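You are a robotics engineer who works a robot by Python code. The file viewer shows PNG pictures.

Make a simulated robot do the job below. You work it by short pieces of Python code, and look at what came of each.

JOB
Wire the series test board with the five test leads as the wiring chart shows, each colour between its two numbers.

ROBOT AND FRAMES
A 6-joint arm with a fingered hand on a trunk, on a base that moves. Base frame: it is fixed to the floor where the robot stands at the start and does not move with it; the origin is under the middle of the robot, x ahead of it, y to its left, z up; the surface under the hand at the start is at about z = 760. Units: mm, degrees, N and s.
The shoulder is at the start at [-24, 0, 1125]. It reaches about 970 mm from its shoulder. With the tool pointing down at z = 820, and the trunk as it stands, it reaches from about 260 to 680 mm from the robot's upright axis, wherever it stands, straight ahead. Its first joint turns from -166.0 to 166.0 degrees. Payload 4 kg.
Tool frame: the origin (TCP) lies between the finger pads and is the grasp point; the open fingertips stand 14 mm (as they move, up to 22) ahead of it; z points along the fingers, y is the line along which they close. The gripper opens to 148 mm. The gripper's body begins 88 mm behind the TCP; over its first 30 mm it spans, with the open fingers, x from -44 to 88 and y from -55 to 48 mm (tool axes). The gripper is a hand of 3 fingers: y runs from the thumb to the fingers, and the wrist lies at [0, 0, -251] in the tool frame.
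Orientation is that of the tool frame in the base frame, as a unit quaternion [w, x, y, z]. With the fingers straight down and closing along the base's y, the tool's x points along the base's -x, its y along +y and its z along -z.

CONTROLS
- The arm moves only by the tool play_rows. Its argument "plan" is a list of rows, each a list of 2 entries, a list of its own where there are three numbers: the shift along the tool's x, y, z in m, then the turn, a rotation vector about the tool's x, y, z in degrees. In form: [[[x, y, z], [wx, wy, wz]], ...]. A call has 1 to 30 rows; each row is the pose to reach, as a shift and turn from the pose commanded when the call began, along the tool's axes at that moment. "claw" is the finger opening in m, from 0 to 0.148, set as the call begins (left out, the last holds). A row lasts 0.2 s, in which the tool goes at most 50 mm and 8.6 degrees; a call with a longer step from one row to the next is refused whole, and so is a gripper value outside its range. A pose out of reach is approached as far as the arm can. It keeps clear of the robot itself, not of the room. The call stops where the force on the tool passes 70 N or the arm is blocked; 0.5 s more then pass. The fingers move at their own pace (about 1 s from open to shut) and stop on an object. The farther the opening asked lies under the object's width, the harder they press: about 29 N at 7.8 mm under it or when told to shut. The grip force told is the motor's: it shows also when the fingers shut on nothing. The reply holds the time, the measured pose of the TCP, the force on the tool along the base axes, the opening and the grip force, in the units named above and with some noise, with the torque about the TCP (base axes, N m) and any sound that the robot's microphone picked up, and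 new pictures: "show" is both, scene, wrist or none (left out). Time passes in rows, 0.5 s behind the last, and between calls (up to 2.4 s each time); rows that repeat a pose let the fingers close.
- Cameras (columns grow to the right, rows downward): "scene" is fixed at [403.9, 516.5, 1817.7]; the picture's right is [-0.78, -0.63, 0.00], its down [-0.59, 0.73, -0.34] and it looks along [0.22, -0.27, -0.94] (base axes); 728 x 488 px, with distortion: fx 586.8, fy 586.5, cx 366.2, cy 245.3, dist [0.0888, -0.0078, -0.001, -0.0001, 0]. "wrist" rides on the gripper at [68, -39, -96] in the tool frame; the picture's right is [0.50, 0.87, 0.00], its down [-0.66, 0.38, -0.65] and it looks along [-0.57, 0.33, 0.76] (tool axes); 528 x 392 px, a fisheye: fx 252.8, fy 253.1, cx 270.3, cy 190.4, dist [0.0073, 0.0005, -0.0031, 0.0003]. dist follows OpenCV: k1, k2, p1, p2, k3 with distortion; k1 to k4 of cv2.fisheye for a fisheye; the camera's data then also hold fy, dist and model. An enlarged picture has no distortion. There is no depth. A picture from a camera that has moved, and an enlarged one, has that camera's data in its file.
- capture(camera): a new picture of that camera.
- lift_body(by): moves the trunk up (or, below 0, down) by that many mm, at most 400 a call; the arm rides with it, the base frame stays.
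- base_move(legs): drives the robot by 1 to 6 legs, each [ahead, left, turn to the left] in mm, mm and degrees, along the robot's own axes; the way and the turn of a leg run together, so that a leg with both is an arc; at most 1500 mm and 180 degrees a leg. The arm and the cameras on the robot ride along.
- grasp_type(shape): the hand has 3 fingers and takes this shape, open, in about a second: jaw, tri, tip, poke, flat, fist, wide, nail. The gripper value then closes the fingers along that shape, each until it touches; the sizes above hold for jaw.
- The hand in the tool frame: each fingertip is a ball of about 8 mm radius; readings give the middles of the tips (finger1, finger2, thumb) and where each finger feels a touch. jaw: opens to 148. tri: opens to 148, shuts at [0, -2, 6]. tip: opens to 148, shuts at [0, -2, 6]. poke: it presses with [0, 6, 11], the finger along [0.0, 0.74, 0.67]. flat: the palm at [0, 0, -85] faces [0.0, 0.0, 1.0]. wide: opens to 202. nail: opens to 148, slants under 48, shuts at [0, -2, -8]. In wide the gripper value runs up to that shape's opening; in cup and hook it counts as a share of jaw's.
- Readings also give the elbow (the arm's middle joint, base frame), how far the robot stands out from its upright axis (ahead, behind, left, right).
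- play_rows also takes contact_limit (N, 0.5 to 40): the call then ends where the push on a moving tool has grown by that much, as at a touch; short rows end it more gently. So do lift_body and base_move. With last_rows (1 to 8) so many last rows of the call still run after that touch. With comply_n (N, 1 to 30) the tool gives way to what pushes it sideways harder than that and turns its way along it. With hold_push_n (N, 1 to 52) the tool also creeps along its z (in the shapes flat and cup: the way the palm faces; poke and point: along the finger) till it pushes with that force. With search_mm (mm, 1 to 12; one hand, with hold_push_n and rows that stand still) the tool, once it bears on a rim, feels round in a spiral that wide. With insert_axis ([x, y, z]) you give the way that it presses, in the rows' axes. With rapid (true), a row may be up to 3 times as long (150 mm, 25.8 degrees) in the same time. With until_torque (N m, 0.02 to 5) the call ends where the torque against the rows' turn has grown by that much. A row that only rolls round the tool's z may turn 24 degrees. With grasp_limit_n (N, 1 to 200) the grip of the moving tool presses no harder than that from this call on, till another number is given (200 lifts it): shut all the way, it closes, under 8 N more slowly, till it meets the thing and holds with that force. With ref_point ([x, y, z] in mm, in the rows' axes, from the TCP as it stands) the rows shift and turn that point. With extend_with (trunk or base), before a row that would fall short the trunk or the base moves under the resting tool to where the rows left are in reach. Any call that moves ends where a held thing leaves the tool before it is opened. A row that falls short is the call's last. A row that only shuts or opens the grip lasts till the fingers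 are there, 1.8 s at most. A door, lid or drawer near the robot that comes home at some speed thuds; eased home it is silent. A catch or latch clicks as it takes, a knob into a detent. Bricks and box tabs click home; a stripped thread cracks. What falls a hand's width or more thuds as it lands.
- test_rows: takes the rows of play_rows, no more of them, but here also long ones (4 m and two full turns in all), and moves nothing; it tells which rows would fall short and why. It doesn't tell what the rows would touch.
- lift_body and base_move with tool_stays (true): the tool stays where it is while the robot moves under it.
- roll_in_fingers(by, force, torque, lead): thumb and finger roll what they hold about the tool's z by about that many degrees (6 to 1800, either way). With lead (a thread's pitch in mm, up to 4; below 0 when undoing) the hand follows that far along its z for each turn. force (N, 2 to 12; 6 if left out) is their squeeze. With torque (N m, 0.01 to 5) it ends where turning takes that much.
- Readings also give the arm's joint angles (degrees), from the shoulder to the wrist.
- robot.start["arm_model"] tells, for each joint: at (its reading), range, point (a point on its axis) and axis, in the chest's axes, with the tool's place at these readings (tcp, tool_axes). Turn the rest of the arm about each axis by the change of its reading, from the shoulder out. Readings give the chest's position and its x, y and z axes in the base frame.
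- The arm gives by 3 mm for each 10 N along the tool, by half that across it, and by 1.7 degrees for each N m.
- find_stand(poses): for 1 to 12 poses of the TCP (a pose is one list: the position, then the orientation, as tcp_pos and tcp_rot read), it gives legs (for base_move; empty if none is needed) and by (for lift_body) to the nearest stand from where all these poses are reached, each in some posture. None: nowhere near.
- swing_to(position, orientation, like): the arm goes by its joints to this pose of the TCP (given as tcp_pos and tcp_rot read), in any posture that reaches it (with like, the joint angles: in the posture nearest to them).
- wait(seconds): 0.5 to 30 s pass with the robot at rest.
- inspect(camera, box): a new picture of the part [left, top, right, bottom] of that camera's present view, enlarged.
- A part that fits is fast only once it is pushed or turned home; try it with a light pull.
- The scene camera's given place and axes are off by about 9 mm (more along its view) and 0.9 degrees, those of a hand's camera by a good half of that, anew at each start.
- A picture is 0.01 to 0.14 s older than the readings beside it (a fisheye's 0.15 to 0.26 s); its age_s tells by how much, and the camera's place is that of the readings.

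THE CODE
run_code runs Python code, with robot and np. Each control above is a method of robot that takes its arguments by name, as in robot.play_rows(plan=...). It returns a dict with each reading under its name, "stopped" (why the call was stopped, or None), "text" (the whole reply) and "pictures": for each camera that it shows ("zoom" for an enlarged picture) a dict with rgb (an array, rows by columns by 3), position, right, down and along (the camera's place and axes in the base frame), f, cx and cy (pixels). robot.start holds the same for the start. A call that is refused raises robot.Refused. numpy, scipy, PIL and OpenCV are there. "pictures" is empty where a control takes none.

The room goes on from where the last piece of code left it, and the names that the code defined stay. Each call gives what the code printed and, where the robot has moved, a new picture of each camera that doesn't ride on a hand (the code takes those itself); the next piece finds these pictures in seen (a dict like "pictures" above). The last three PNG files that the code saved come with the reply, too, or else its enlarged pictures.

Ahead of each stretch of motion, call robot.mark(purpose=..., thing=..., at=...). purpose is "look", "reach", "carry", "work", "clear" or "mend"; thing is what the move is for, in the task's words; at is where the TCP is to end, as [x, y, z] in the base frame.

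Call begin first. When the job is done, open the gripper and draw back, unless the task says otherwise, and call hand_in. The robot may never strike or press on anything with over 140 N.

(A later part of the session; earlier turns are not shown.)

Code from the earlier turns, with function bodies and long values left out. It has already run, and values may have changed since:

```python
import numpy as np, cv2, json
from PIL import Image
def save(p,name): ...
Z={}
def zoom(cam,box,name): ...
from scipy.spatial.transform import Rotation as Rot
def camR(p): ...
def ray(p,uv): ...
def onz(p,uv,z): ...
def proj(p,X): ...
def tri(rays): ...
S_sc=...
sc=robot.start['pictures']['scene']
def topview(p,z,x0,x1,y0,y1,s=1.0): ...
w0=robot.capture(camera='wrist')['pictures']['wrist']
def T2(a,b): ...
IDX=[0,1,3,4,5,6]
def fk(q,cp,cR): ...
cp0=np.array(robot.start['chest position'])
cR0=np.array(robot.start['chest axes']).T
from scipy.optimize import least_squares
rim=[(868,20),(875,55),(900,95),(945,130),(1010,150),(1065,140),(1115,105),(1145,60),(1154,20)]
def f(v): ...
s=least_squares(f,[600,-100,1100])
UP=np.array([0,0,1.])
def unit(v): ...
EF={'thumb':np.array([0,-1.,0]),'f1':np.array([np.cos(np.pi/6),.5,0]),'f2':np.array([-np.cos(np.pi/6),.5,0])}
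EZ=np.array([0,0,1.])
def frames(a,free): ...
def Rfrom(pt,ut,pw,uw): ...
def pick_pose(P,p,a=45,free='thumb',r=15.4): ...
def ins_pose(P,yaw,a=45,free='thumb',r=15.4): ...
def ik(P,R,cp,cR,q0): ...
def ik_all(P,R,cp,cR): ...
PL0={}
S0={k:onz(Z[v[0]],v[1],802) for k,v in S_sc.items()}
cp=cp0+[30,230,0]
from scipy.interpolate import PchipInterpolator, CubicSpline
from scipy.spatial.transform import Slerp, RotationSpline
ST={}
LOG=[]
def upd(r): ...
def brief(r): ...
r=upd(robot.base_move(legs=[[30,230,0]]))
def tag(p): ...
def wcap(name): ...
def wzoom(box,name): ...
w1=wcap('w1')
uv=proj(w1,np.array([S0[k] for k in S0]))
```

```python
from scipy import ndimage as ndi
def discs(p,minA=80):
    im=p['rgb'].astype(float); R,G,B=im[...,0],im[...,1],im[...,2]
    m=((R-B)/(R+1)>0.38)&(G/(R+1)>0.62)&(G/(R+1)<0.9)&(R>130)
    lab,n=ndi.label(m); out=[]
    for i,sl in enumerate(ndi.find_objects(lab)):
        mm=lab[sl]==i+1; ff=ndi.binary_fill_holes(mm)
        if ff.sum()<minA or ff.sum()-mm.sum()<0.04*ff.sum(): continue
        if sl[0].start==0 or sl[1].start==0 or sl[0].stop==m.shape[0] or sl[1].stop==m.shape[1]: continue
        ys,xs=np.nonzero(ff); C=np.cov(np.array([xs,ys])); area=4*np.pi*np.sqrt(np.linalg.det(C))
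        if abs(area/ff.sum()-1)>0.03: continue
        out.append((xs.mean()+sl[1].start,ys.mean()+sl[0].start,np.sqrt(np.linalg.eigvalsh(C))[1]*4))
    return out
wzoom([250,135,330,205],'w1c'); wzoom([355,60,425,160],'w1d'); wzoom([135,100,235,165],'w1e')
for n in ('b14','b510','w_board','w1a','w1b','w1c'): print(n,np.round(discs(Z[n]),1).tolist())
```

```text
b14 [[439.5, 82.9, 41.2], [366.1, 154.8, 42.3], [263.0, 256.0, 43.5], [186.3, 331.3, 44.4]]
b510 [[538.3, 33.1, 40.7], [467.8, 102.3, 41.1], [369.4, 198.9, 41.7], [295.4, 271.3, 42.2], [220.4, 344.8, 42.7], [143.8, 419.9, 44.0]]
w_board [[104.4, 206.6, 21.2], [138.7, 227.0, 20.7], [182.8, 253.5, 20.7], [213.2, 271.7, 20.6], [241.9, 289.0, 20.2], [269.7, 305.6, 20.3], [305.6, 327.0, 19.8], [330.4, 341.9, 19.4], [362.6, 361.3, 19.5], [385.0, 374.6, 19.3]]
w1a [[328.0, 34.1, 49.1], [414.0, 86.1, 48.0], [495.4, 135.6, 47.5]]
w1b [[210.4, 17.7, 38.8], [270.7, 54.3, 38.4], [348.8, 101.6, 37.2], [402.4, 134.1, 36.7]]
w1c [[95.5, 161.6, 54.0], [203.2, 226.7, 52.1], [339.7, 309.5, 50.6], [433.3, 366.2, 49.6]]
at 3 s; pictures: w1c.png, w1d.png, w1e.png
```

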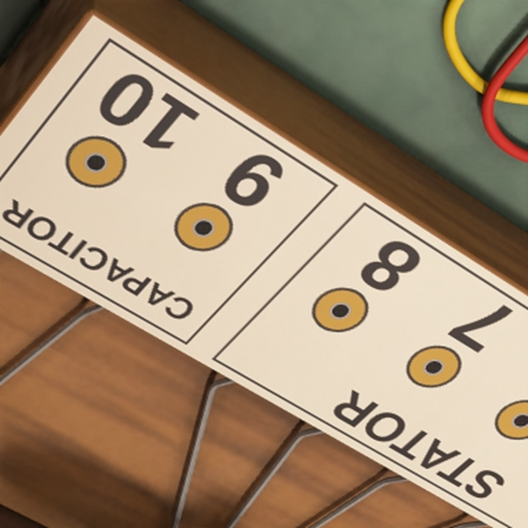

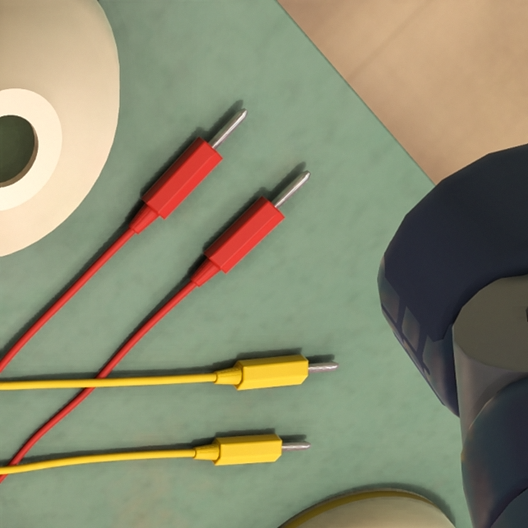

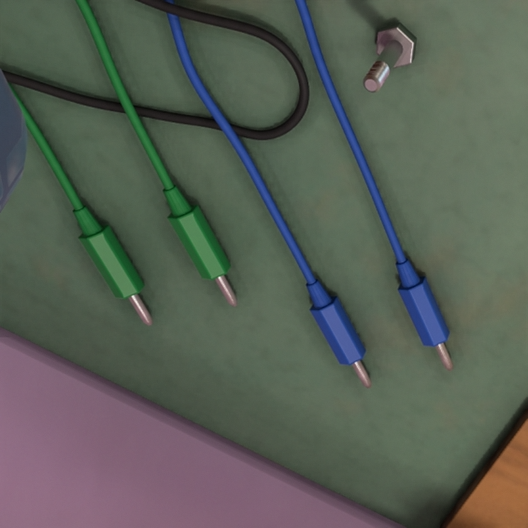

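```python
OBS=[]  # (image name, point name, uv, sigma px)
for n,ids in [('b14',[4,3,2,1]),('b510',[10,9,8,7,6,5]),('w_board',[10,9,8,7,6,5,4,3,2,1]),('w1a',[7,6,5]),('w1b',[4,3,2,1]),('w1c',[10,9,8,7])]:
    for k,d in zip(ids,discs(Z[n])): OBS.append((n,'S%d'%k,d[:2],0.5))
for n,k,uv in [('ry','y1t',(117,461)),('ry','y2t',(262,471)),('ry','r1t',(573,350)),('ry','r2t',(662,243)),
  ('gbk','g1t',(163,196)),('gbk','g2t',(172,277)),('gbk','b1t',(67,365)),('gbk','b2t',(75,446)),('gbk','k1t',(476,31)),('gbk','k2t',(555,66)),
  ('w_gbk','g1t',(255,406)),('w_gbk','g2t',(312,397)),('w_gbk','b1t',(382,440)),('w_gbk','b2t',(436,431)),('w_gbk','k1t',(62,241)),('w_gbk','k2t',(71,182)),
  ('w1d','r2t',(245,110)),('w1d','r1t',(309,172)),('w1d','y2t',(339,367)),('w1d','y1t',(311,445)),
  ('w1e','g1t',(150,324)),('w1e','g2t',(234,305)),('w1e','b1t',(368,387)),('w1e','b2t',(449,368))]:
    OBS.append((n,k,uv,1.5))
CAL={'s':np.zeros(6),'w':np.zeros(6)}; PTS={}
def isw(p): return 'P' in p
def corr(p,c=None,extra=None):
    if c is None: c=CAL['w' if isw(p) else 's']
    if extra is not None: c=c+extra
    R=camR(p); R2=R@Rot.from_rotvec(np.radians(c[3:])).as_matrix()
    q=dict(p); q['position']=np.array(p['position'])+R@c[:3]; q['right'],q['down'],q['along']=R2.T; return q
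def vkey(p): return tuple(np.round(p['P'],1))
ZCON={}
def bundle(verbose=True):
    names=sorted({o[1] for o in OBS}); views=sorted({vkey(Z[o[0]]) for o in OBS if isw(Z[o[0]])})
    X0=[]
    for k in names:
        rs=[ray(corr(Z[o[0]]),o[2]) for o in OBS if o[1]==k]
        X0.append(PTS[k] if k in PTS else tri(rs)[0])
    x0=np.r_[CAL['s'],CAL['w'],np.zeros(6*len(views)),np.ravel(X0)]
    ims=sorted({o[0] for o in OBS}); byim={n:[o for o in OBS if o[0]==n] for n in ims}
    nv=len(views)
    def res(x):
        X=x[12+6*nv:].reshape(-1,3); V=x[12:12+6*nv].reshape(-1,6); out=[]
        for n in ims:
            p=Z[n]; c=corr(p,x[6:12],V[views.index(vkey(p))]) if isw(p) else corr(p,x[:6])
            os=byim[n]; uv=proj(c,X[[names.index(o[1]) for o in os]])
            out.append(((uv-np.array([o[2] for o in os]))/np.array([o[3] for o in os])[:,None]).ravel())
        out.append(x[:6]/[6,6,9,.6,.6,.6]); out.append(x[6:12]/[3.5,3.5,5,.35,.35,.35]); out.append((V/[.25,.25,.25,.06,.06,.06]).ravel())
        zs=np.array([X[i,2] for i,k in enumerate(names) if k[0]=='S']); out.append((zs-zs.mean())/0.1)
        zt=np.array([X[i,2] for i,k in enumerate(names) if k[-1]=='t']); out.append((zt-zt.mean())/0.7)
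        if 'tipz' in ZCON: out.append([(zt.mean()-ZCON['tipz'])/0.5])
        return np.concatenate(out)
    s=least_squares(res,x0,loss='soft_l1',f_scale=2)
    x=s.x; CAL['s']=x[:6]; CAL['w']=x[6:12]
    sd=np.sqrt(np.diag(np.linalg.inv(s.jac.T@s.jac)))
    for i,k in enumerate(names): PTS[k]=x[12+6*nv:].reshape(-1,3)[i]
    if verbose:
        print('rms',np.sqrt(np.mean(s.fun**2)).round(2),'max',np.abs(s.fun).max().round(1)); print('scene',x[:6],sd[:6]); print('wrist',x[6:12],sd[6:12])
        print('views',x[12:12+6*nv].reshape(-1,6))
        for i,k in enumerate(names): print(k,PTS[k],sd[12+6*nv:].reshape(-1,3)[i])
bundle()
```

```text
rms 0.4 max 1.8
scene [ 7.8   3.04 15.77  0.46  0.43  0.29] [5.53 3.9  5.15 0.18 0.31 0.21]
wrist [ 0.02  3.4  -0.08 -0.18 -0.46  0.02] [3.17 3.84 4.6  0.15 0.15 0.17]
views [[-0.05  0.06 -0.07 -0.04  0.03 -0.02]
 [ 0.05 -0.04  0.07  0.04 -0.04  0.02]]
S1 [615.99 570.48 809.55] [4.56 4.22 4.62]
S10 [576.64 191.01 809.53] [4.22 3.6  4.62]
S2 [612.12 533.06 809.54] [4.51 4.12 4.62]
S3 [606.77 481.57 809.53] [4.44 4.   4.62]
S4 [602.87 444.09 809.53] [4.4  3.92 4.62]
S5 [597.59 392.62 809.52] [4.35 3.83 4.62]
S6 [593.68 355.05 809.52] [4.32 3.77 4.62]
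S7 [589.78 317.62 809.54] [4.29 3.72 4.62]
S8 [585.85 279.99 809.55] [4.26 3.67 4.62]
S9 [580.52 228.64 809.53] [4.24 3.63 4.62]
b1t [661.61  88.04 775.63] [4.45 3.66 4.7 ]
b2t [635.05 116.31 775.36] [4.41 3.65 4.7 ]
g1t [678.4   -4.87 775.41] [4.5  3.67 4.71]
g2t [651.11  24.76 775.41] [4.45 3.64 4.7 ]
k1t [ 617.29 -162.7   775.87] [4.51 3.67 4.71]
k2t [ 578.47 -169.96  775.79] [4.47 3.64 4.71]
r1t [336.64 341.   775.64] [4.31 3.77 4.68]
r2t [333.92 301.66 775.53] [4.29 3.72 4.68]
y1t [417.5  442.95 775.82] [4.36 3.93 4.68]
y2t [384.79 420.41 775.98] [4.34 3.89 4.68]
at 3 s; pictures: none, as the robot has not moved
```

```python
def rows_from(poses,P0=None,R0=None):
    P0=ST['P'] if P0 is None else P0; R0=ST['R'] if R0 is None else R0
    return [[(R0.T@(P-P0)/1000).tolist(),np.degrees(Rot.from_matrix(R0.T@R).as_rotvec()).tolist()] for P,R in poses]
def retime(dense,vmax=40,wmax=7.5,ramp=2.5):
    Ps=np.array([d[0] for d in dense]); Rs=Rot.from_matrix([d[1] for d in dense])
    ds=np.maximum(np.linalg.norm(np.diff(Ps,axis=0),axis=1)/vmax,np.degrees((Rs[:-1].inv()*Rs[1:]).magnitude())/wmax)+1e-9
    s=np.r_[0,np.cumsum(ds)]; L=s[-1]
    n=max(2,int(np.ceil(L+min(ramp,np.sqrt(L*ramp)))))
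    t=np.linspace(0,n,n*20+1); v=np.minimum(1,np.minimum(t,n-t)/ramp+1e-3); u=np.r_[0,np.cumsum((v[1:]+v[:-1])/2)]; u=(u/u[-1]*L)[20::20]
    u=np.clip(u,0,L); sl=Slerp(s,Rs)
    return [(np.array([np.interp(x,s,Ps[:,i]) for i in range(3)]),sl(x).as_matrix()) for x in u]
def qik(P,R,q0=None):
    q,e=ik(P,R,ST['cp'],ST['cR'],ST['q'] if q0 is None else q0); return q,e
def jpath(q0,q1,n=80):
    return [fk(q0+(q1-q0)*t,ST['cp'],ST['cR'])[:2] for t in np.linspace(0,1,n)]
def fix_ends(d,A,B):
    # blend model error so the path starts at A and ends at B exactly
    e0=A[0]-d[0][0]; e1=B[0]-d[-1][0]; r0=Rot.from_matrix(A[1]@d[0][1].T).as_rotvec(); r1=Rot.from_matrix(B[1]@d[-1][1].T).as_rotvec()
    return [(P+e0*(1-t)+e1*t,Rot.from_rotvec(r0*(1-t)+r1*t).as_matrix()@R) for (P,R),t in zip(d,np.linspace(0,1,len(d)))]
def here(): return (ST['P'].copy(),ST['R'].copy())
def lin(A,B,n=40):
    sl=Slerp([0,1],Rot.from_matrix([A[1],B[1]])); return [(A[0]+(B[0]-A[0])*t,sl(t).as_matrix()) for t in np.linspace(0,1,n)]
def play(poses,quiet=False,**kw):
    r=None
    for i in range(0,len(poses),30):
        r=upd(robot.play_rows(plan=rows_from(poses[i:i+30]),**kw))
        if r['stopped']: break
    if not quiet: brief(r)
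    return r
def plug_from(im,rear,tip,z):
    c=corr(Z[im]); a=onz(c,rear,z); b=onz(c,tip,z); return a,b
zt=PTS['r2t'][2]
a,b=plug_from('ry',(542,135),(662,243),zt); p=unit(b-a); print(a,b)
G,RG=pick_pose(a+p*7+[0,0,3],p,45,'f1')
A=(G+[0,0,110],RG)
q1,e=qik(*A,[-7,50,0,87,7,72,-114]); print(q1,e)
d=fix_ends(jpath(ST['q'],q1),here(),A); poses=retime(d)
print(len(poses),np.array([x[0] for x in poses]))
print(robot.test_rows(plan=rows_from(poses))['text'])
robot.mark(purpose='reach',thing='red test lead',at=G.round().tolist())
r=play(poses,claw=0.028)
wcap('w2');
```

```text
[377.44 298.24 775.53] [333.61 301.72 775.53]
[  -5.7    42.76    0.     94.34    6.74   79.89 -113.39] 1.1449764903859214e-13
10 [[ 423.37  122.03 1091.97]
 [ 425.22  136.13 1074.64]
 [ 425.86  159.06 1047.62]
 [ 423.47  183.76 1019.79]
 [ 417.93  208.72  992.64]
 [ 409.22  233.6   966.26]
 [ 397.38  258.06  940.72]
 [ 383.27  280.61  917.3 ]
 [ 372.95  294.38  902.94]
 [ 369.26  298.89  898.21]]
every row is in reach
fingertips at the last pose, as now bent (base frame): [[308.0, 304.0, 951.0], [400.0, 368.0, 864.0], [389.0, 226.0, 865.0]]
time: 5.2 | tcp_pos: [369.9, 300.6, 897.0] | tcp_rot: [-0.365, -0.204, 0.901, 0.112] | ft_force: [-1.1, 0.0, 0.1] | wrist_torque: [-0.02, 0.03, -0.02] | width: 26.4 | grip_force: 0.0 | fingertips: [[16.6, 9.6, 6.5], [-18.0, 9.8, 6.1], [-0.2, -21.9, 5.5]] | joint angles: [-5.7, 42.8, 0.0, 94.2, 6.6, 79.9, -113.4] | joints allow a turn about the tool's z of: [280.0, -50.0]
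at 5 s; pictures: scene, w2.png
```

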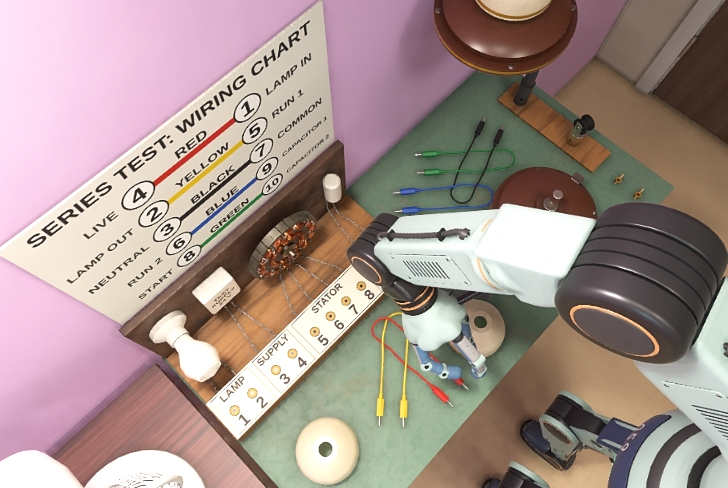

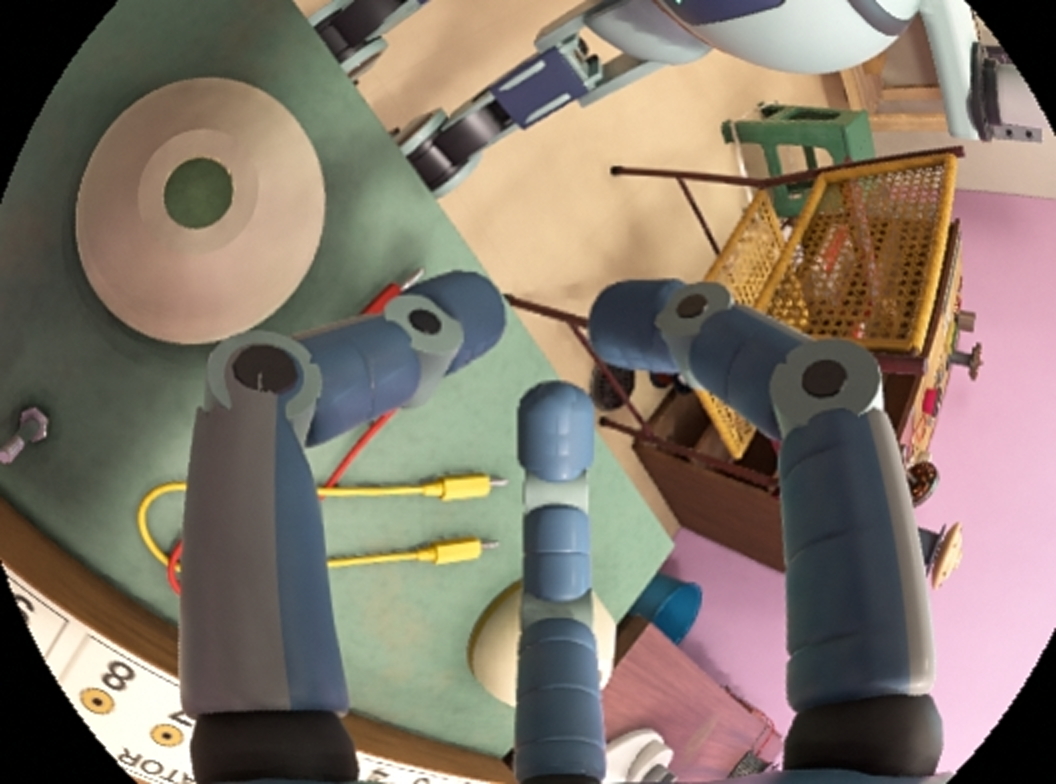

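```python
def toolray(p,uv):
    o,d=ray(corr(p),uv); return p['R'].T@(o-p['P']),p['R'].T@d
def fingerpt(p,uv,which,side):
    e=EF[which]; n=np.cross(EZ,e); o,d=toolray(p,uv); s=np.sign(o@n)*side; X=o+d*(s-o@n)/(d@n); return np.array([X@e,X[2]])
h=lambda u:(np.array(u)+.5)/2-.5
print('thumb',fingerpt(Z['w2'],h((265,368)),'thumb',9),fingerpt(Z['w2'],h((424,320)),'thumb',8))
print('f1',fingerpt(Z['w2'],h((824,378)),'f1',9),fingerpt(Z['w2'],h((692,305)),'f1',8))
print('open thumb',fingerpt(Z['w1'],h((173,364)),'thumb',9),fingerpt(Z['w1'],h((210,234)),'thumb',8))
wzoom([180,110,380,260],'w2a'); wzoom([25,325,105,390],'w2b'); wzoom([195,225,265,295],'w2c')
print(discs(Z['w2b']))
print(ST['r']['fingertips'])
```

```text
thumb [ 52.76 -46.4 ] [ 31.54 -17.96]
f1 [ 52.35 -48.25] [ 37.91 -17.18]
open thumb [ 64.98 -53.07] [ 77.72 -20.21]
[(np.float64(232.499772001824), np.float64(140.28089375284998), np.float64(80.71477420860452)), (np.float64(357.4880694143167), np.float64(146.69197396963125), np.float64(62.9022590350079))]
[[16.6, 9.6, 6.5], [-18.0, 9.8, 6.1], [-0.2, -21.9, 5.5]]
at 5 s; pictures: w2a.png, w2b.png, w2c.png
```

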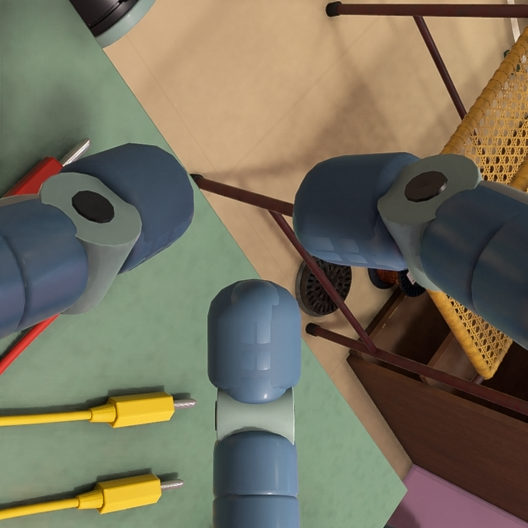

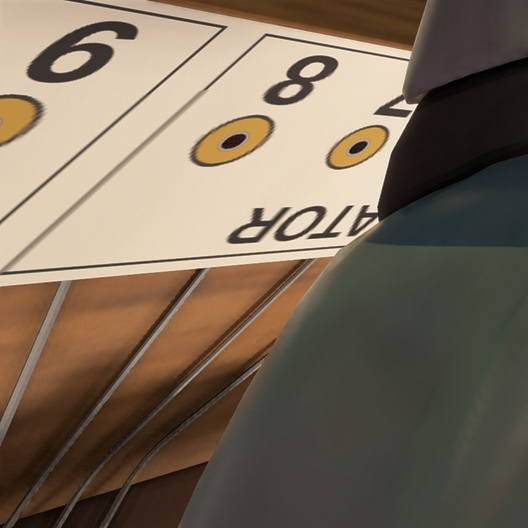

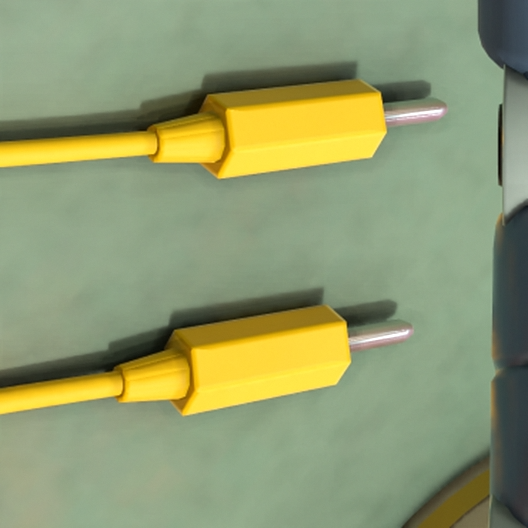

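```python
OBS+= [('w2c','y2t',(446,109),2),('w2c','y1t',(413,328),2),('w2a','r2t',(88,141),1.5),('w2b','S8',(233,140.6),1.2),('w2b','S7',(358,147),1.2)]
bundle()
# fingertip check: draw projected tip balls
def draw_tips(name,rad=8,scale=1):
    p=Z[name]; c=corr(p); im=p['rgb'].copy()
    for t in ST['r']['fingertips']:
        X=p['P']+p['R']@np.array(t); d=unit(X-c['position']); u=unit(np.cross(d,[0.3,0.5,0.8])); v=np.cross(d,u)
        pts=proj(c,[X+rad*(np.cos(a)*u+np.sin(a)*v) for a in np.linspace(0,2*np.pi,40)])
        cv2.polylines(im,[np.round(pts*16).astype(np.int32)],True,(255,255,0),1,cv2.LINE_AA,4)
    return im
Image.fromarray(cv2.resize(draw_tips('w2a'),None,fx=1.6,fy=1.6)).save('tips.png')
```

```text
rms 0.46 max 1.6
scene [ 8.96  4.17 14.12  0.35  0.1   0.57] [5.22 3.16 3.08 0.17 0.27 0.15]
wrist [ 1.82  1.56  5.56 -0.27 -0.48  0.22] [2.26 2.79 1.24 0.14 0.14 0.12]
views [[-0.07 -0.13 -0.02  0.01 -0.01  0.05]
 [-0.07 -0.01 -0.07 -0.    0.02 -0.04]
 [ 0.15  0.15  0.1  -0.02 -0.02 -0.  ]]
S1 [620.52 576.94 803.3 ] [1.89 3.48 2.42]
S10 [579.41 194.9  803.25] [1.77 3.09 2.41]
S2 [616.46 539.19 803.29] [1.86 3.42 2.42]
S3 [610.87 487.28 803.28] [1.82 3.34 2.42]
S4 [606.79 449.5  803.28] [1.8  3.29 2.42]
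S5 [601.27 397.66 803.26] [1.78 3.23 2.42]
S6 [597.19 359.84 803.26] [1.77 3.19 2.42]
S7 [593.11 322.18 803.27] [1.76 3.16 2.42]
S8 [589.03 284.32 803.28] [1.76 3.13 2.42]
S9 [583.46 232.7  803.26] [1.76 3.11 2.42]
b1t [664.79  91.37 768.66] [2.16 3.19 2.46]
b2t [638.18 119.85 768.41] [2.08 3.17 2.45]
g1t [681.32  -1.98 768.41] [2.28 3.22 2.47]
g2t [653.98  27.85 768.42] [2.18 3.19 2.46]
k1t [ 619.29 -160.06  768.82] [2.32 3.25 2.44]
k2t [ 580.26 -167.18  768.72] [2.23 3.23 2.43]
r1t [338.59 346.64 768.57] [1.56 3.1  2.39]
r2t [335.91 307.14 768.36] [1.54 3.06 2.38]
y1t [420.08 449.06 768.9 ] [1.63 3.21 2.35]
y2t [387.18 426.37 768.83] [1.6  3.17 2.34]
at 5 s; pictures: tips.png
```

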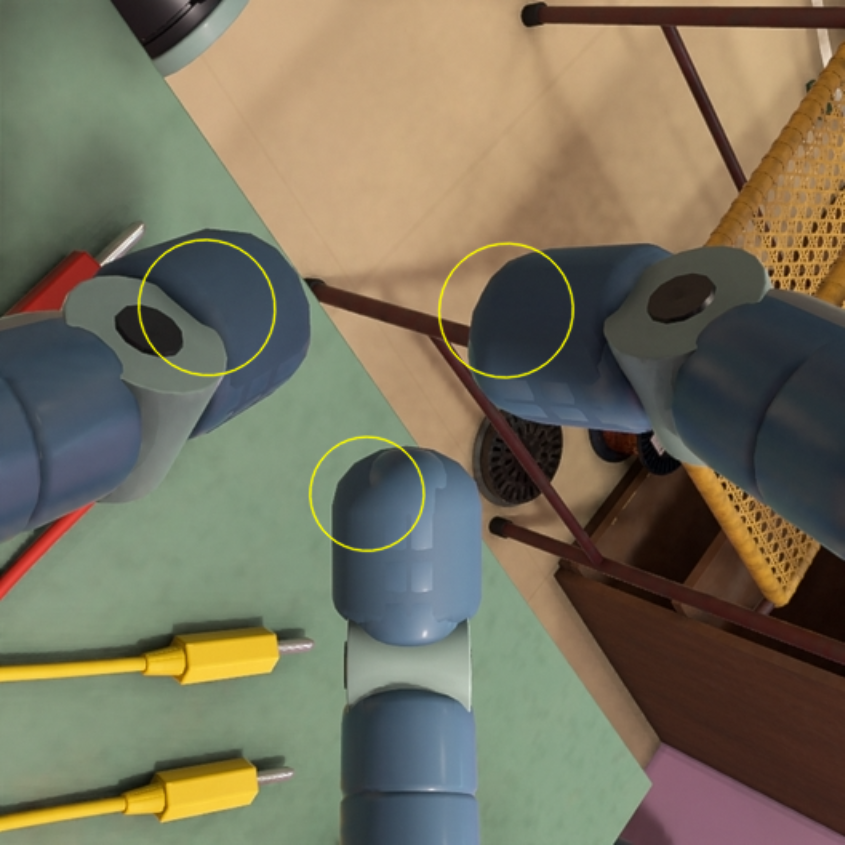

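```python
TOBS=[('w2a',np.array(t),uv,5) for t,uv in zip(ST['r']['fingertips'],[(337,207),(254,317),(152,189)])]
POBS=[('w2a',(254.4,335),1.5),('w2a',(256,510),1.5),('w2',h((560.5,760)),0.8),('w1',h((553,545)),0.7),('w1',h((561,760)),0.8)]
NF2=np.cross(EZ,EF['f2'])
def bundle(verbose=True):
    names=sorted({o[1] for o in OBS}); views=sorted({vkey(Z[o[0]]) for o in OBS if isw(Z[o[0]])})
    X0=[PTS[k] if k in PTS else tri([ray(corr(Z[o[0]]),o[2]) for o in OBS if o[1]==k])[0] for k in names]
    x0=np.r_[CAL['s'],CAL['w'],np.zeros(6*len(views)),np.ravel(X0)]
    ims=sorted({o[0] for o in OBS}); byim={n:[o for o in OBS if o[0]==n] for n in ims}
    nv=len(views)
    def res(x):
        X=x[12+6*nv:].reshape(-1,3); V=x[12:12+6*nv].reshape(-1,6); out=[]
        for n in ims:
            p=Z[n]; c=corr(p,x[6:12],V[views.index(vkey(p))]) if isw(p) else corr(p,x[:6])
            os=byim[n]; uv=proj(c,X[[names.index(o[1]) for o in os]])
            out.append(((uv-np.array([o[2] for o in os]))/np.array([o[3] for o in os])[:,None]).ravel())
        for n,t,uv,sg in TOBS:
            p=Z[n]; out.append((proj(corr(p,x[6:12]),p['P']+p['R']@t)[0]-uv)/sg)
        for n,uv,sg in POBS:
            p=Z[n]; o,d=ray(corr(p,x[6:12]),uv); o=p['R'].T@(o-p['P']); d=p['R'].T@d
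            t=(-40-o@(-EF['f2']))/(d@(-EF['f2'])); t=min(t,150); out.append([((o+d*t)@NF2)/0.5])
        out.append(x[:6]/[6,6,9,.6,.6,.6]); out.append(x[6:12]/[3.5,3.5,5,.35,.35,.35]); out.append((V/[.25,.25,.25,.06,.06,.06]).ravel())
        zs=np.array([X[i,2] for i,k in enumerate(names) if k[0]=='S']); out.append((zs-zs.mean())/0.1)
        zt=np.array([X[i,2] for i,k in enumerate(names) if k[-1]=='t']); out.append((zt-zt.mean())/0.7)
        if 'tipz' in ZCON: out.append([(zt.mean()-ZCON['tipz'])/0.5])
        return np.concatenate(out)
    s=least_squares(res,x0,loss='soft_l1',f_scale=2)
    x=s.x; CAL['s']=x[:6]; CAL['w']=x[6:12]
    sd=np.sqrt(np.diag(np.linalg.inv(s.jac.T@s.jac)))
    for i,k in enumerate(names): PTS[k]=x[12+6*nv:].reshape(-1,3)[i]
    if verbose:
        print('rms',np.sqrt(np.mean(s.fun**2)).round(2),'max',np.abs(s.fun).max().round(1)); print('scene',x[:6],sd[:6]); print('wrist',x[6:12],sd[6:12])
        print('views',np.abs(x[12:12+6*nv].reshape(-1,6)).max(0))
        for i,k in enumerate(names): print(k,PTS[k],sd[12+6*nv:].reshape(-1,3)[i])
bundle()
Image.fromarray(cv2.resize(draw_tips('w2a'),None,fx=1.6,fy=1.6)).save('tips.png')
```

```text
rms 0.57 max 2.7
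scene [ 9.66  1.86 13.92  0.39  0.09  0.54] [5.   2.93 2.01 0.17 0.27 0.15]
wrist [-3.19 -0.34  5.56 -0.22 -0.48  0.2 ] [0.37 0.7  1.2  0.13 0.13 0.12]
views [0.36 0.13 0.32 0.02 0.   0.04]
S1 [622.71 574.79 799.35] [1.2  1.98 1.6 ]
S10 [581.61 190.77 799.32] [1.02 1.16 1.59]
S2 [618.65 536.86 799.34] [1.16 1.88 1.6 ]
S3 [613.06 484.68 799.34] [1.1  1.75 1.6 ]
S4 [608.98 446.72 799.34] [1.07 1.66 1.6 ]
S5 [603.47 394.61 799.32] [1.03 1.54 1.6 ]
S6 [599.39 356.6  799.32] [1.01 1.46 1.6 ]
S7 [595.31 318.74 799.33] [1.   1.37 1.6 ]
S8 [591.22 280.69 799.34] [1.   1.3  1.59]
S9 [585.66 228.78 799.33] [1.   1.22 1.59]
b1t [667.46  86.71 764.61] [1.42 1.3  1.68]
b2t [640.69 115.34 764.36] [1.35 1.28 1.67]
g1t [684.12  -7.15 764.37] [1.55 1.29 1.69]
g2t [656.61  22.84 764.39] [1.47 1.25 1.68]
k1t [ 621.88 -165.95  764.8 ] [1.68 1.19 1.67]
k2t [ 582.64 -173.1   764.71] [1.61 1.11 1.66]
r1t [339.41 343.23 764.53] [1.02 1.22 1.58]
r2t [336.78 303.5  764.24] [0.98 1.11 1.56]
y1t [421.37 446.15 764.72] [1.03 1.49 1.49]
y2t [388.32 423.33 764.65] [1.02 1.41 1.49]
at 5 s; pictures: tips.png
```

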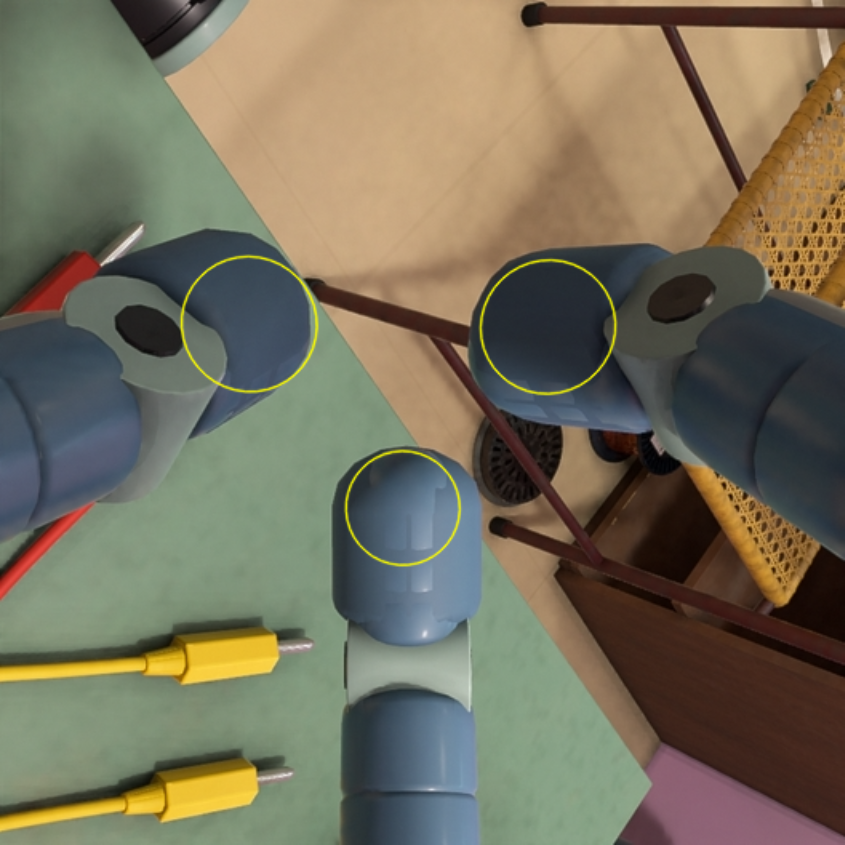

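```python
def T3(obs): 
    X,e=tri([ray(corr(p),uv) for p,uv in obs]); return X,np.round(e,1)
print('hole',T3([(sc,h((960,643))),(Z['w1'],h((678,149))),(Z['w2'],h((198,193))),(w0,(np.array((1050,396))+.5)/2.5-.5)]))
print('hole2',T3([(sc,h((650,898))),(Z['w1'],h((852,381)))]))
wzoom([30,30,175,180],'w2d')
C=T3([(sc,h((960,643))),(Z['w1'],h((678,149))),(Z['w2'],h((198,193)))])[0]
def circ(c,z,r): return np.array([[c[0]+r*np.cos(a),c[1]+r*np.sin(a),z] for a in np.linspace(0,2*np.pi,60)])
def overlay(name,curves,cols=None):
    p=Z[name]; c=corr(p); im=p['rgb'].copy()
    for i,cv in enumerate(curves):
        col=(cols or [(255,0,0),(0,0,255),(0,255,0),(255,0,255),(0,255,255),(255,255,0)])[i%(len(cols) if cols else 6)]
        cv2.polylines(im,[np.round(proj(c,cv)*16).astype(np.int32)],False,col,1,cv2.LINE_AA,4)
    return im
cs=[circ(C,760,52),circ(C,775,51),circ(C,790,46),circ(C,805,36),circ(C,C[2],22)]
a=overlay('w_board',cs); b=overlay('w2d',cs); c=overlay('w1d',cs)
Image.fromarray(np.hstack([a,b,c])).save('canopy.png')
```

```text
hole (array([389.81, 210.4 , 823.8 ]), array([0.4, 1.5, 0.8, 1. ]))
hole2 (array([466.95, 528.79, 822.88]), array([0.1, 0.1]))
at 5 s; pictures: w2d.png, canopy.png
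```

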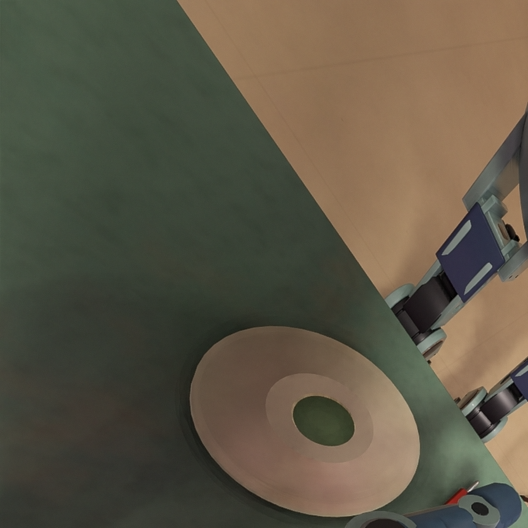

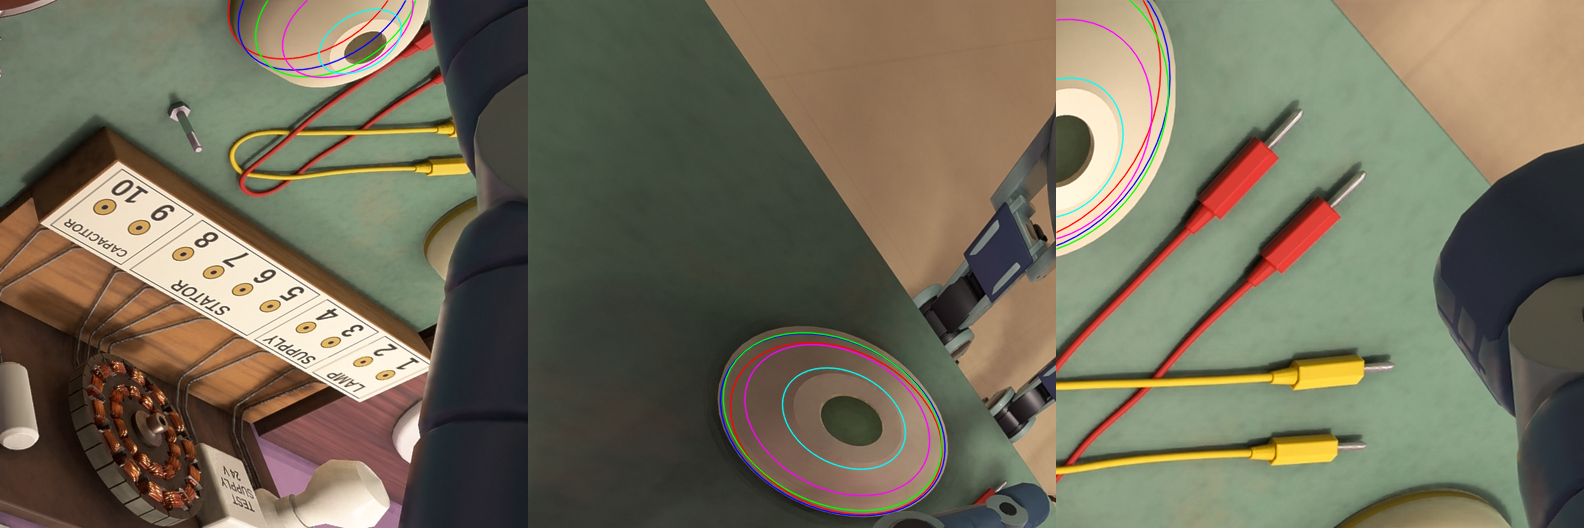

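```python
print('thumb',fingerpt(Z['w2'],h((265,368)),'thumb',9),fingerpt(Z['w2'],h((424,320)),'thumb',8))
print('f1',fingerpt(Z['w2'],h((824,378)),'f1',9),fingerpt(Z['w2'],h((692,305)),'f1',8))
print('open thumb',fingerpt(Z['w1'],h((173,364)),'thumb',9),fingerpt(Z['w1'],h((210,234)),'thumb',8))
def hand_spheres(P,R,w):
    rt=w/2+8; out=[]
    for k,e in EF.items():
        ch=[(rt,6,8.5),(rt+4,-3,10),(rt+14,-15,9),(53+(rt-21)*.3,-44,11.5),(37,-100,11)]
        for (r0,z0,a0),(r1,z1,a1) in zip(ch[:-1],ch[1:]):
            for t in np.linspace(0,1,8): out.append(np.r_[P+R@(e*(r0+(r1-r0)*t)+EZ*(z0+(z1-z0)*t)),a0+(a1-a0)*t])
    for z in (-125,-150): out.append(np.r_[P+R@np.array([0,0,z]),48])
    out.append(np.r_[P+R@np.array([72,-41,-108]),22]); out.append(np.r_[P+R@np.array([50,-28,-125]),22])
    for z in (-190,-220): out.append(np.r_[P+R@np.array([0,0,z]),40])
    out.append(np.r_[P+R@np.array([0,0,-251]),60])
    return np.array(out)
prof=np.array([(52,760),(53,775),(50,790),(42,804),(22,823),(0,823)])
profd=np.vstack([np.linspace(a,b,20) for a,b in zip(prof[:-1],prof[1:])])
def clr_canopy(S,C):
    rz=np.c_[np.linalg.norm(S[:,:2]-C[:2],axis=1),S[:,2]]
    d=np.linalg.norm(rz[:,None]-profd[None],axis=2).min(1); return (d-S[:,3]).min()
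zt=764.5
a,b=plug_from('ry',(542,135),(662,243),zt); p=unit(b-a); print(a,b)
Rz=lambda d: Rot.from_euler('z',d,degrees=True).as_matrix()
for tilt in (40,45,50):
    for psi in (0,8,14):
        G,RG=pick_pose(a+p*7+[0,0,3.5],Rz(psi)@p,tilt,'f1'); print(tilt,psi,round(clr_canopy(hand_spheres(G,RG,28),C),1), (hand_spheres(G,RG,28)[:,2]-hand_spheres(G,RG,28)[:,3]).min().round(1))
```

```text
thumb [ 54.59 -41.73] [ 34.16 -14.48]
f1 [ 49.2  -40.99] [34.61 -9.54]
open thumb [ 66.34 -48.09] [ 78.57 -16.39]
[380.5 299.9 764.5] [336.19 303.55 764.5 ]
40 0 -10.8 757.4
40 8 -4.1 757.4
40 14 1.0 757.4
45 0 -11.0 757.2
45 8 -4.0 757.2
45 14 1.1 757.2
50 0 -10.9 757.0
50 8 -4.1 757.0
50 14 1.0 757.0
at 5 s; pictures: none, as the robot has not moved
```

```python
zt=764.6
a,b=plug_from('ry',(125,295),(117,461),zt); p=unit(b-a); print(a,b,np.linalg.norm(a-b))
a2,b2=plug_from('w2c',(181,374),(413,328),zt); print(a2,b2)
G,RG=pick_pose(a+p*6+[0,0,3.0],p,45,'f1')
A=(G+[0,0,16],RG)
def spline(keys,n=120):
    Ps=np.array([k[0] for k in keys]); Rs=Rot.from_matrix([k[1] for k in keys])
    dd=np.linalg.norm(np.diff(Ps,axis=0),axis=1)+3*np.degrees((Rs[:-1].inv()*Rs[1:]).magnitude())+1e-6
    t=np.r_[0,np.cumsum(dd)]; f=PchipInterpolator(t,Ps); sl=Slerp(t,Rs)
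    return [(f(x),sl(min(x,t[-1])).as_matrix()) for x in np.linspace(0,t[-1],n)]
CAN=[np.array([389.8,210.4,823]),np.array([467,528.8,823])]
def check(poses,w=30):
    m=[min(clr_canopy(hand_spheres(P,R,w),c) for c in CAN) for P,R in poses]; print('canopy clearance',round(min(m),1))
    print(robot.test_rows(plan=rows_from(poses[:30]))['text'].split('\n')[0])
poses=retime(spline([here(),(G+[-4,-6,60],RG),A]),vmax=35); check(poses); print(len(poses))
robot.mark(purpose='reach',thing='yellow test lead',at=G.round().tolist())
r=play(poses,claw=0.030)
print(ST['P']-A[0],np.degrees(Rot.from_matrix(ST['R']@RG.T).as_rotvec()))
wcap('w3'); wzoom([190,100,370,260],'w3a');
```

```text
[447.11 409.18 764.6 ] [421.37 446.07 764.6 ] 44.98396582423268
[446.5  410.15 764.6 ] [421.3  446.29 764.6 ]
canopy clearance 44.5
every row is in reach
11
time: 7.8 | tcp_pos: [442.5, 414.5, 794.5] | tcp_rot: [-0.282, 0.2, 0.902, 0.257] | ft_force: [0.2, 0.1, -0.3] | wrist_torque: [0.01, -0.01, 0.03] | width: 29.2 | grip_force: 0.1 | fingertips: [[20.6, 9.9, 6.3], [-20.1, 10.8, 5.6], [0.8, -22.8, 6.0]] | joint angles: [-3.8, 55.2, 0.0, 90.4, 42.7, 62.0, -93.7] | joints allow a turn about the tool's z of: [260.0, -70.0]
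[-0.49 -0.59  1.21] [-0.16  0.02  0.14]
at 8 s; pictures: scene, w3.png, w3a.png
```

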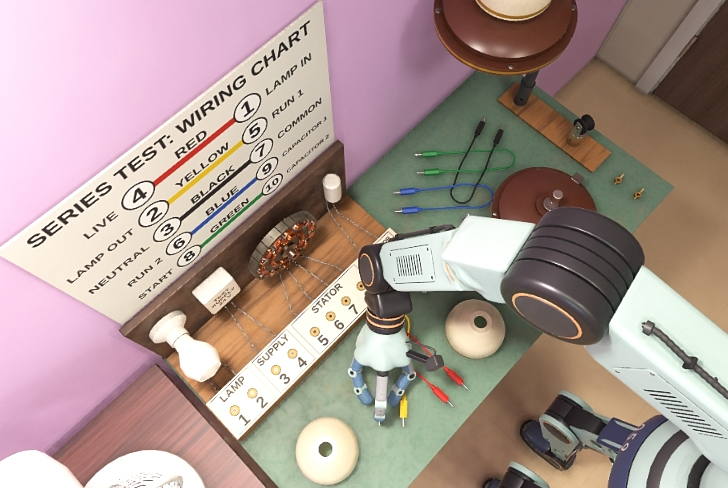

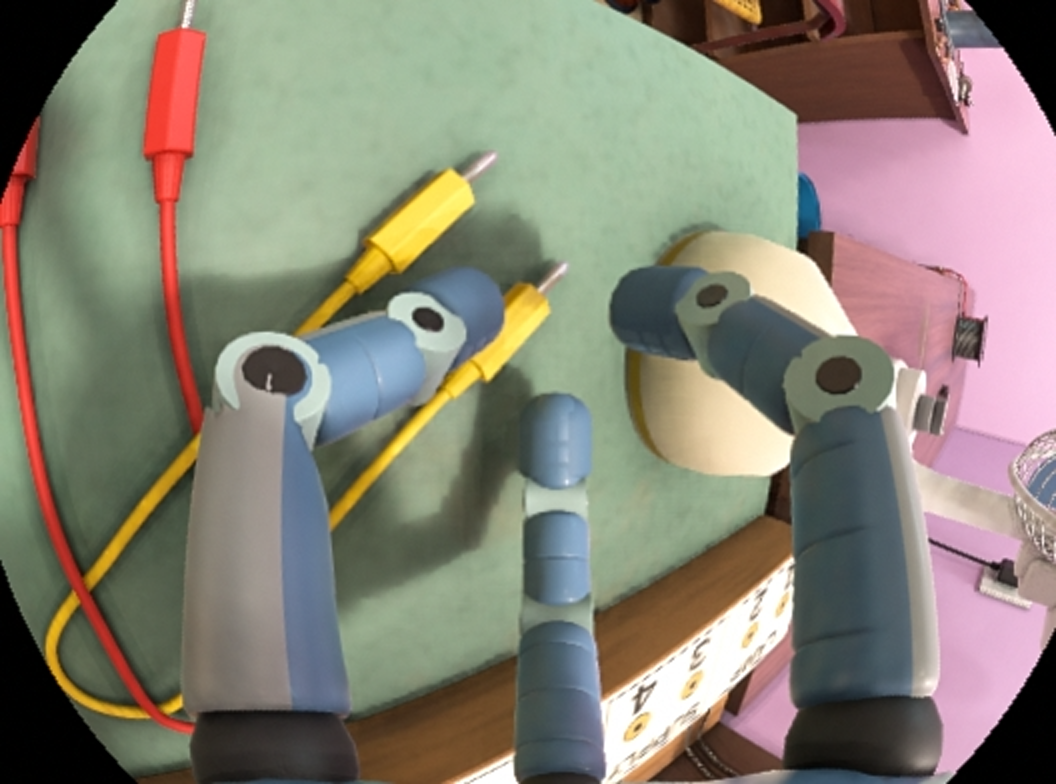

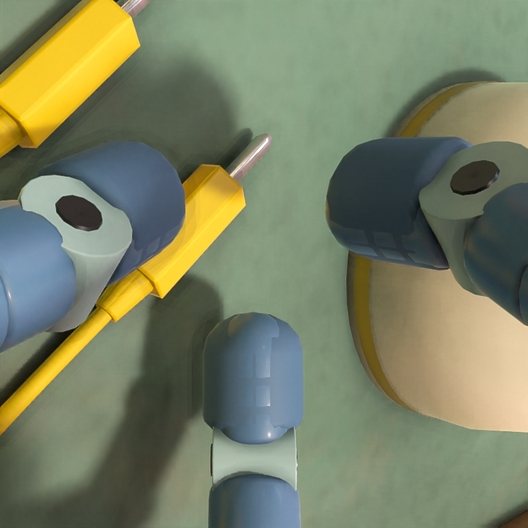

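```python
wzoom([180,65,295,205],'w3b'); wzoom([300,300,385,385],'w3c')
print(discs(Z['w3c']))
def plug_model(L=28.0,Rc=5.8,Lp=17.0,rp=2.0,Lr=10.0,r0=3.7,r1=2.4,roll=0):
    # plug frame: origin at front face centre, +x along the pin, z up
    ang=np.radians(np.arange(6)*60+roll); hexa=np.c_[np.cos(ang),np.sin(ang)]*Rc
    cv=[np.c_[np.full(7,x),np.vstack([hexa,hexa[:1]])] for x in (0,-L)]
    cv+=[np.array([[0,*v],[-L,*v]]) for v in hexa]
    a=np.linspace(0,2*np.pi,17); c=np.c_[np.cos(a),np.sin(a)]
    cv+=[np.c_[np.full(17,x),c*r] for x,r in [(Lp-2,rp),(-L-Lr,r1)]]
    cv.append(np.array([[-L-Lr,0,0],[Lp,0,0]]))
    return cv
def plugR(p,up=UP):
    p=unit(p); y=unit(np.cross(up,p)); return np.c_[p,y,np.cross(p,y)]
def show_plug(name,F,Rp,**kw):
    return overlay(name,[F+c@Rp.T for c in plug_model(**kw)],cols=[(255,0,255)])
F=b-p*17
Image.fromarray(cv2.resize(np.hstack([show_plug('w3b',F,plugR(p)),show_plug('w2c',F,plugR(p))]),None,fx=1.5,fy=1.5)).save('fit.png')
```

```text
[(np.float64(423.8344030808729), np.float64(45.15275994865212), np.float64(54.64965232974609)), (np.float64(357.85185185185185), np.float64(107.47047047047047), np.float64(60.20526980949391)), (np.float64(242.92380310182062), np.float64(215.6931894807822), np.float64(72.04223214188038)), (np.float64(134.32222751070918), np.float64(318.0475963826749), np.float64(84.03637144596895))]
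at 8 s; pictures: w3b.png, w3c.png, fit.png
```

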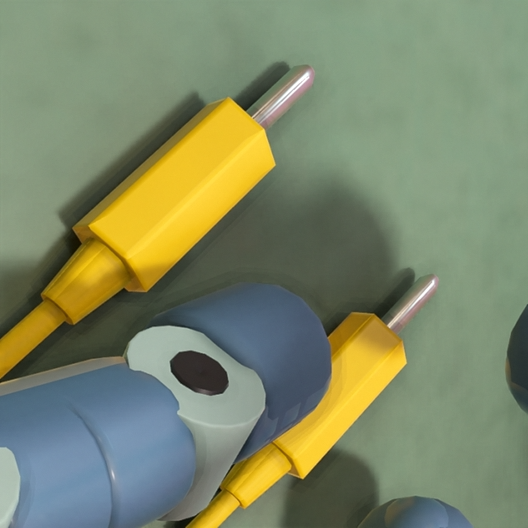

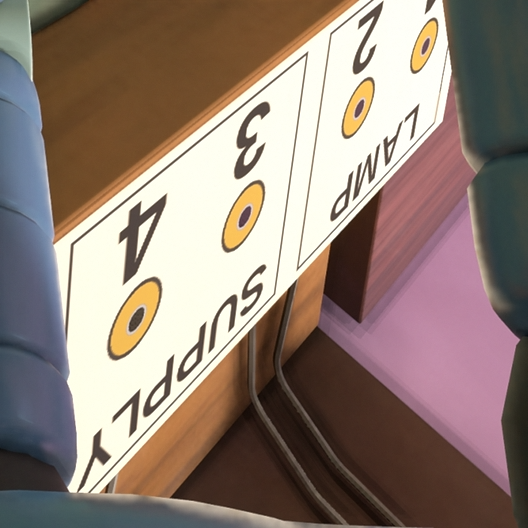

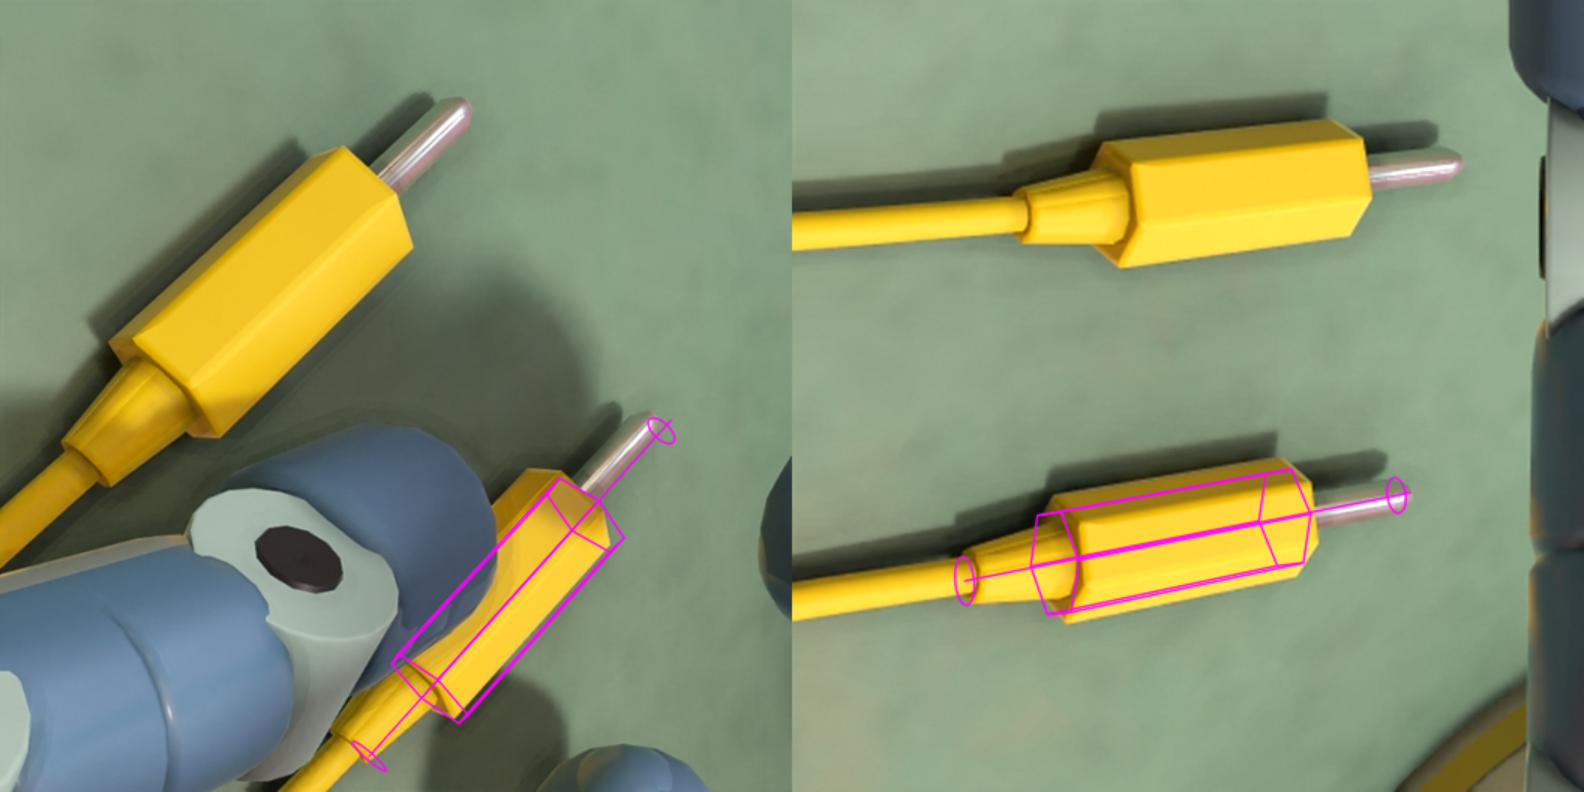

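```python
for k,d in zip([1,2,3,4],discs(Z['w3c'])): OBS.append(('w3c','S%d'%k,(d[0]+.4,d[1]-.4),1.0))
OBS+=[('w3b','y2t',(312,67),2),('w3b','y1t',(436,276),2)]
TOBS+=[('w3a',EF[k]*22.6+6*EZ,uv,5) for k,uv in zip(('f1','f2','thumb'),[(371,200),(254,351),(142,190)])]
POBS+=[('w3a',(253,400),1.5),('w3a',(255,515),1.5)]
bundle()
zt=np.mean([PTS[k][2] for k in ('y1t','y2t')])
out=[]
for rear,tip in [((125,295),(117,461)),((265,306),(262,471))]:
    a,b=plug_from('ry',rear,tip,zt); p=unit(b-a); F=b-p*17
    out.append(np.hstack([show_plug(n,F,plugR(p),Rc=6.6,roll=30) for n in ('w3b','w2c')]+[np.pad(show_plug('ry',F,plugR(p),Rc=6.6,roll=30)[:,:528],((0,43),(0,0),(0,0)))]))
Image.fromarray(np.vstack(out)).save('fit.png')
```

```text
rms 0.68 max 3.8
scene [ 7.3   2.45 16.65  0.34  0.26  0.46] [4.62 2.89 1.35 0.16 0.25 0.12]
wrist [-3.06 -0.25  6.67 -0.05 -0.39  0.27] [0.25 0.49 0.79 0.1  0.07 0.11]
views [0.44 0.21 0.34 0.03 0.1  0.08]
S1 [621.25 574.46 797.83] [0.77 0.88 0.9 ]
S10 [580.52 190.99 797.83] [0.7  0.55 0.89]
S2 [617.25 536.59 797.83] [0.74 0.83 0.9 ]
S3 [611.73 484.48 797.84] [0.71 0.75 0.89]
S4 [607.71 446.55 797.86] [0.69 0.71 0.89]
S5 [602.2  394.58 797.83] [0.66 0.67 0.9 ]
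S6 [598.16 356.62 797.83] [0.65 0.64 0.9 ]
S7 [594.11 318.83 797.84] [0.65 0.6  0.89]
S8 [590.06 280.83 797.85] [0.66 0.58 0.89]
S9 [584.54 228.96 797.84] [0.68 0.56 0.89]
b1t [665.98  87.05 763.36] [1.07 0.77 1.12]
b2t [639.27 115.63 763.14] [1.03 0.76 1.13]
g1t [682.63  -6.67 763.13] [1.19 0.79 1.14]
g2t [655.19  23.25 763.16] [1.13 0.76 1.13]
k1t [ 620.65 -165.38  763.65] [1.34 0.91 1.16]
k2t [ 581.49 -172.58  763.58] [1.3  0.87 1.16]
r1t [338.4  343.21 763.59] [0.67 0.75 1.08]
r2t [335.76 303.56 763.32] [0.66 0.68 1.05]
y1t [420.35 445.93 763.63] [0.56 0.77 0.98]
y2t [387.18 423.07 763.6 ] [0.55 0.73 0.99]
at 8 s; pictures: fit.png
```

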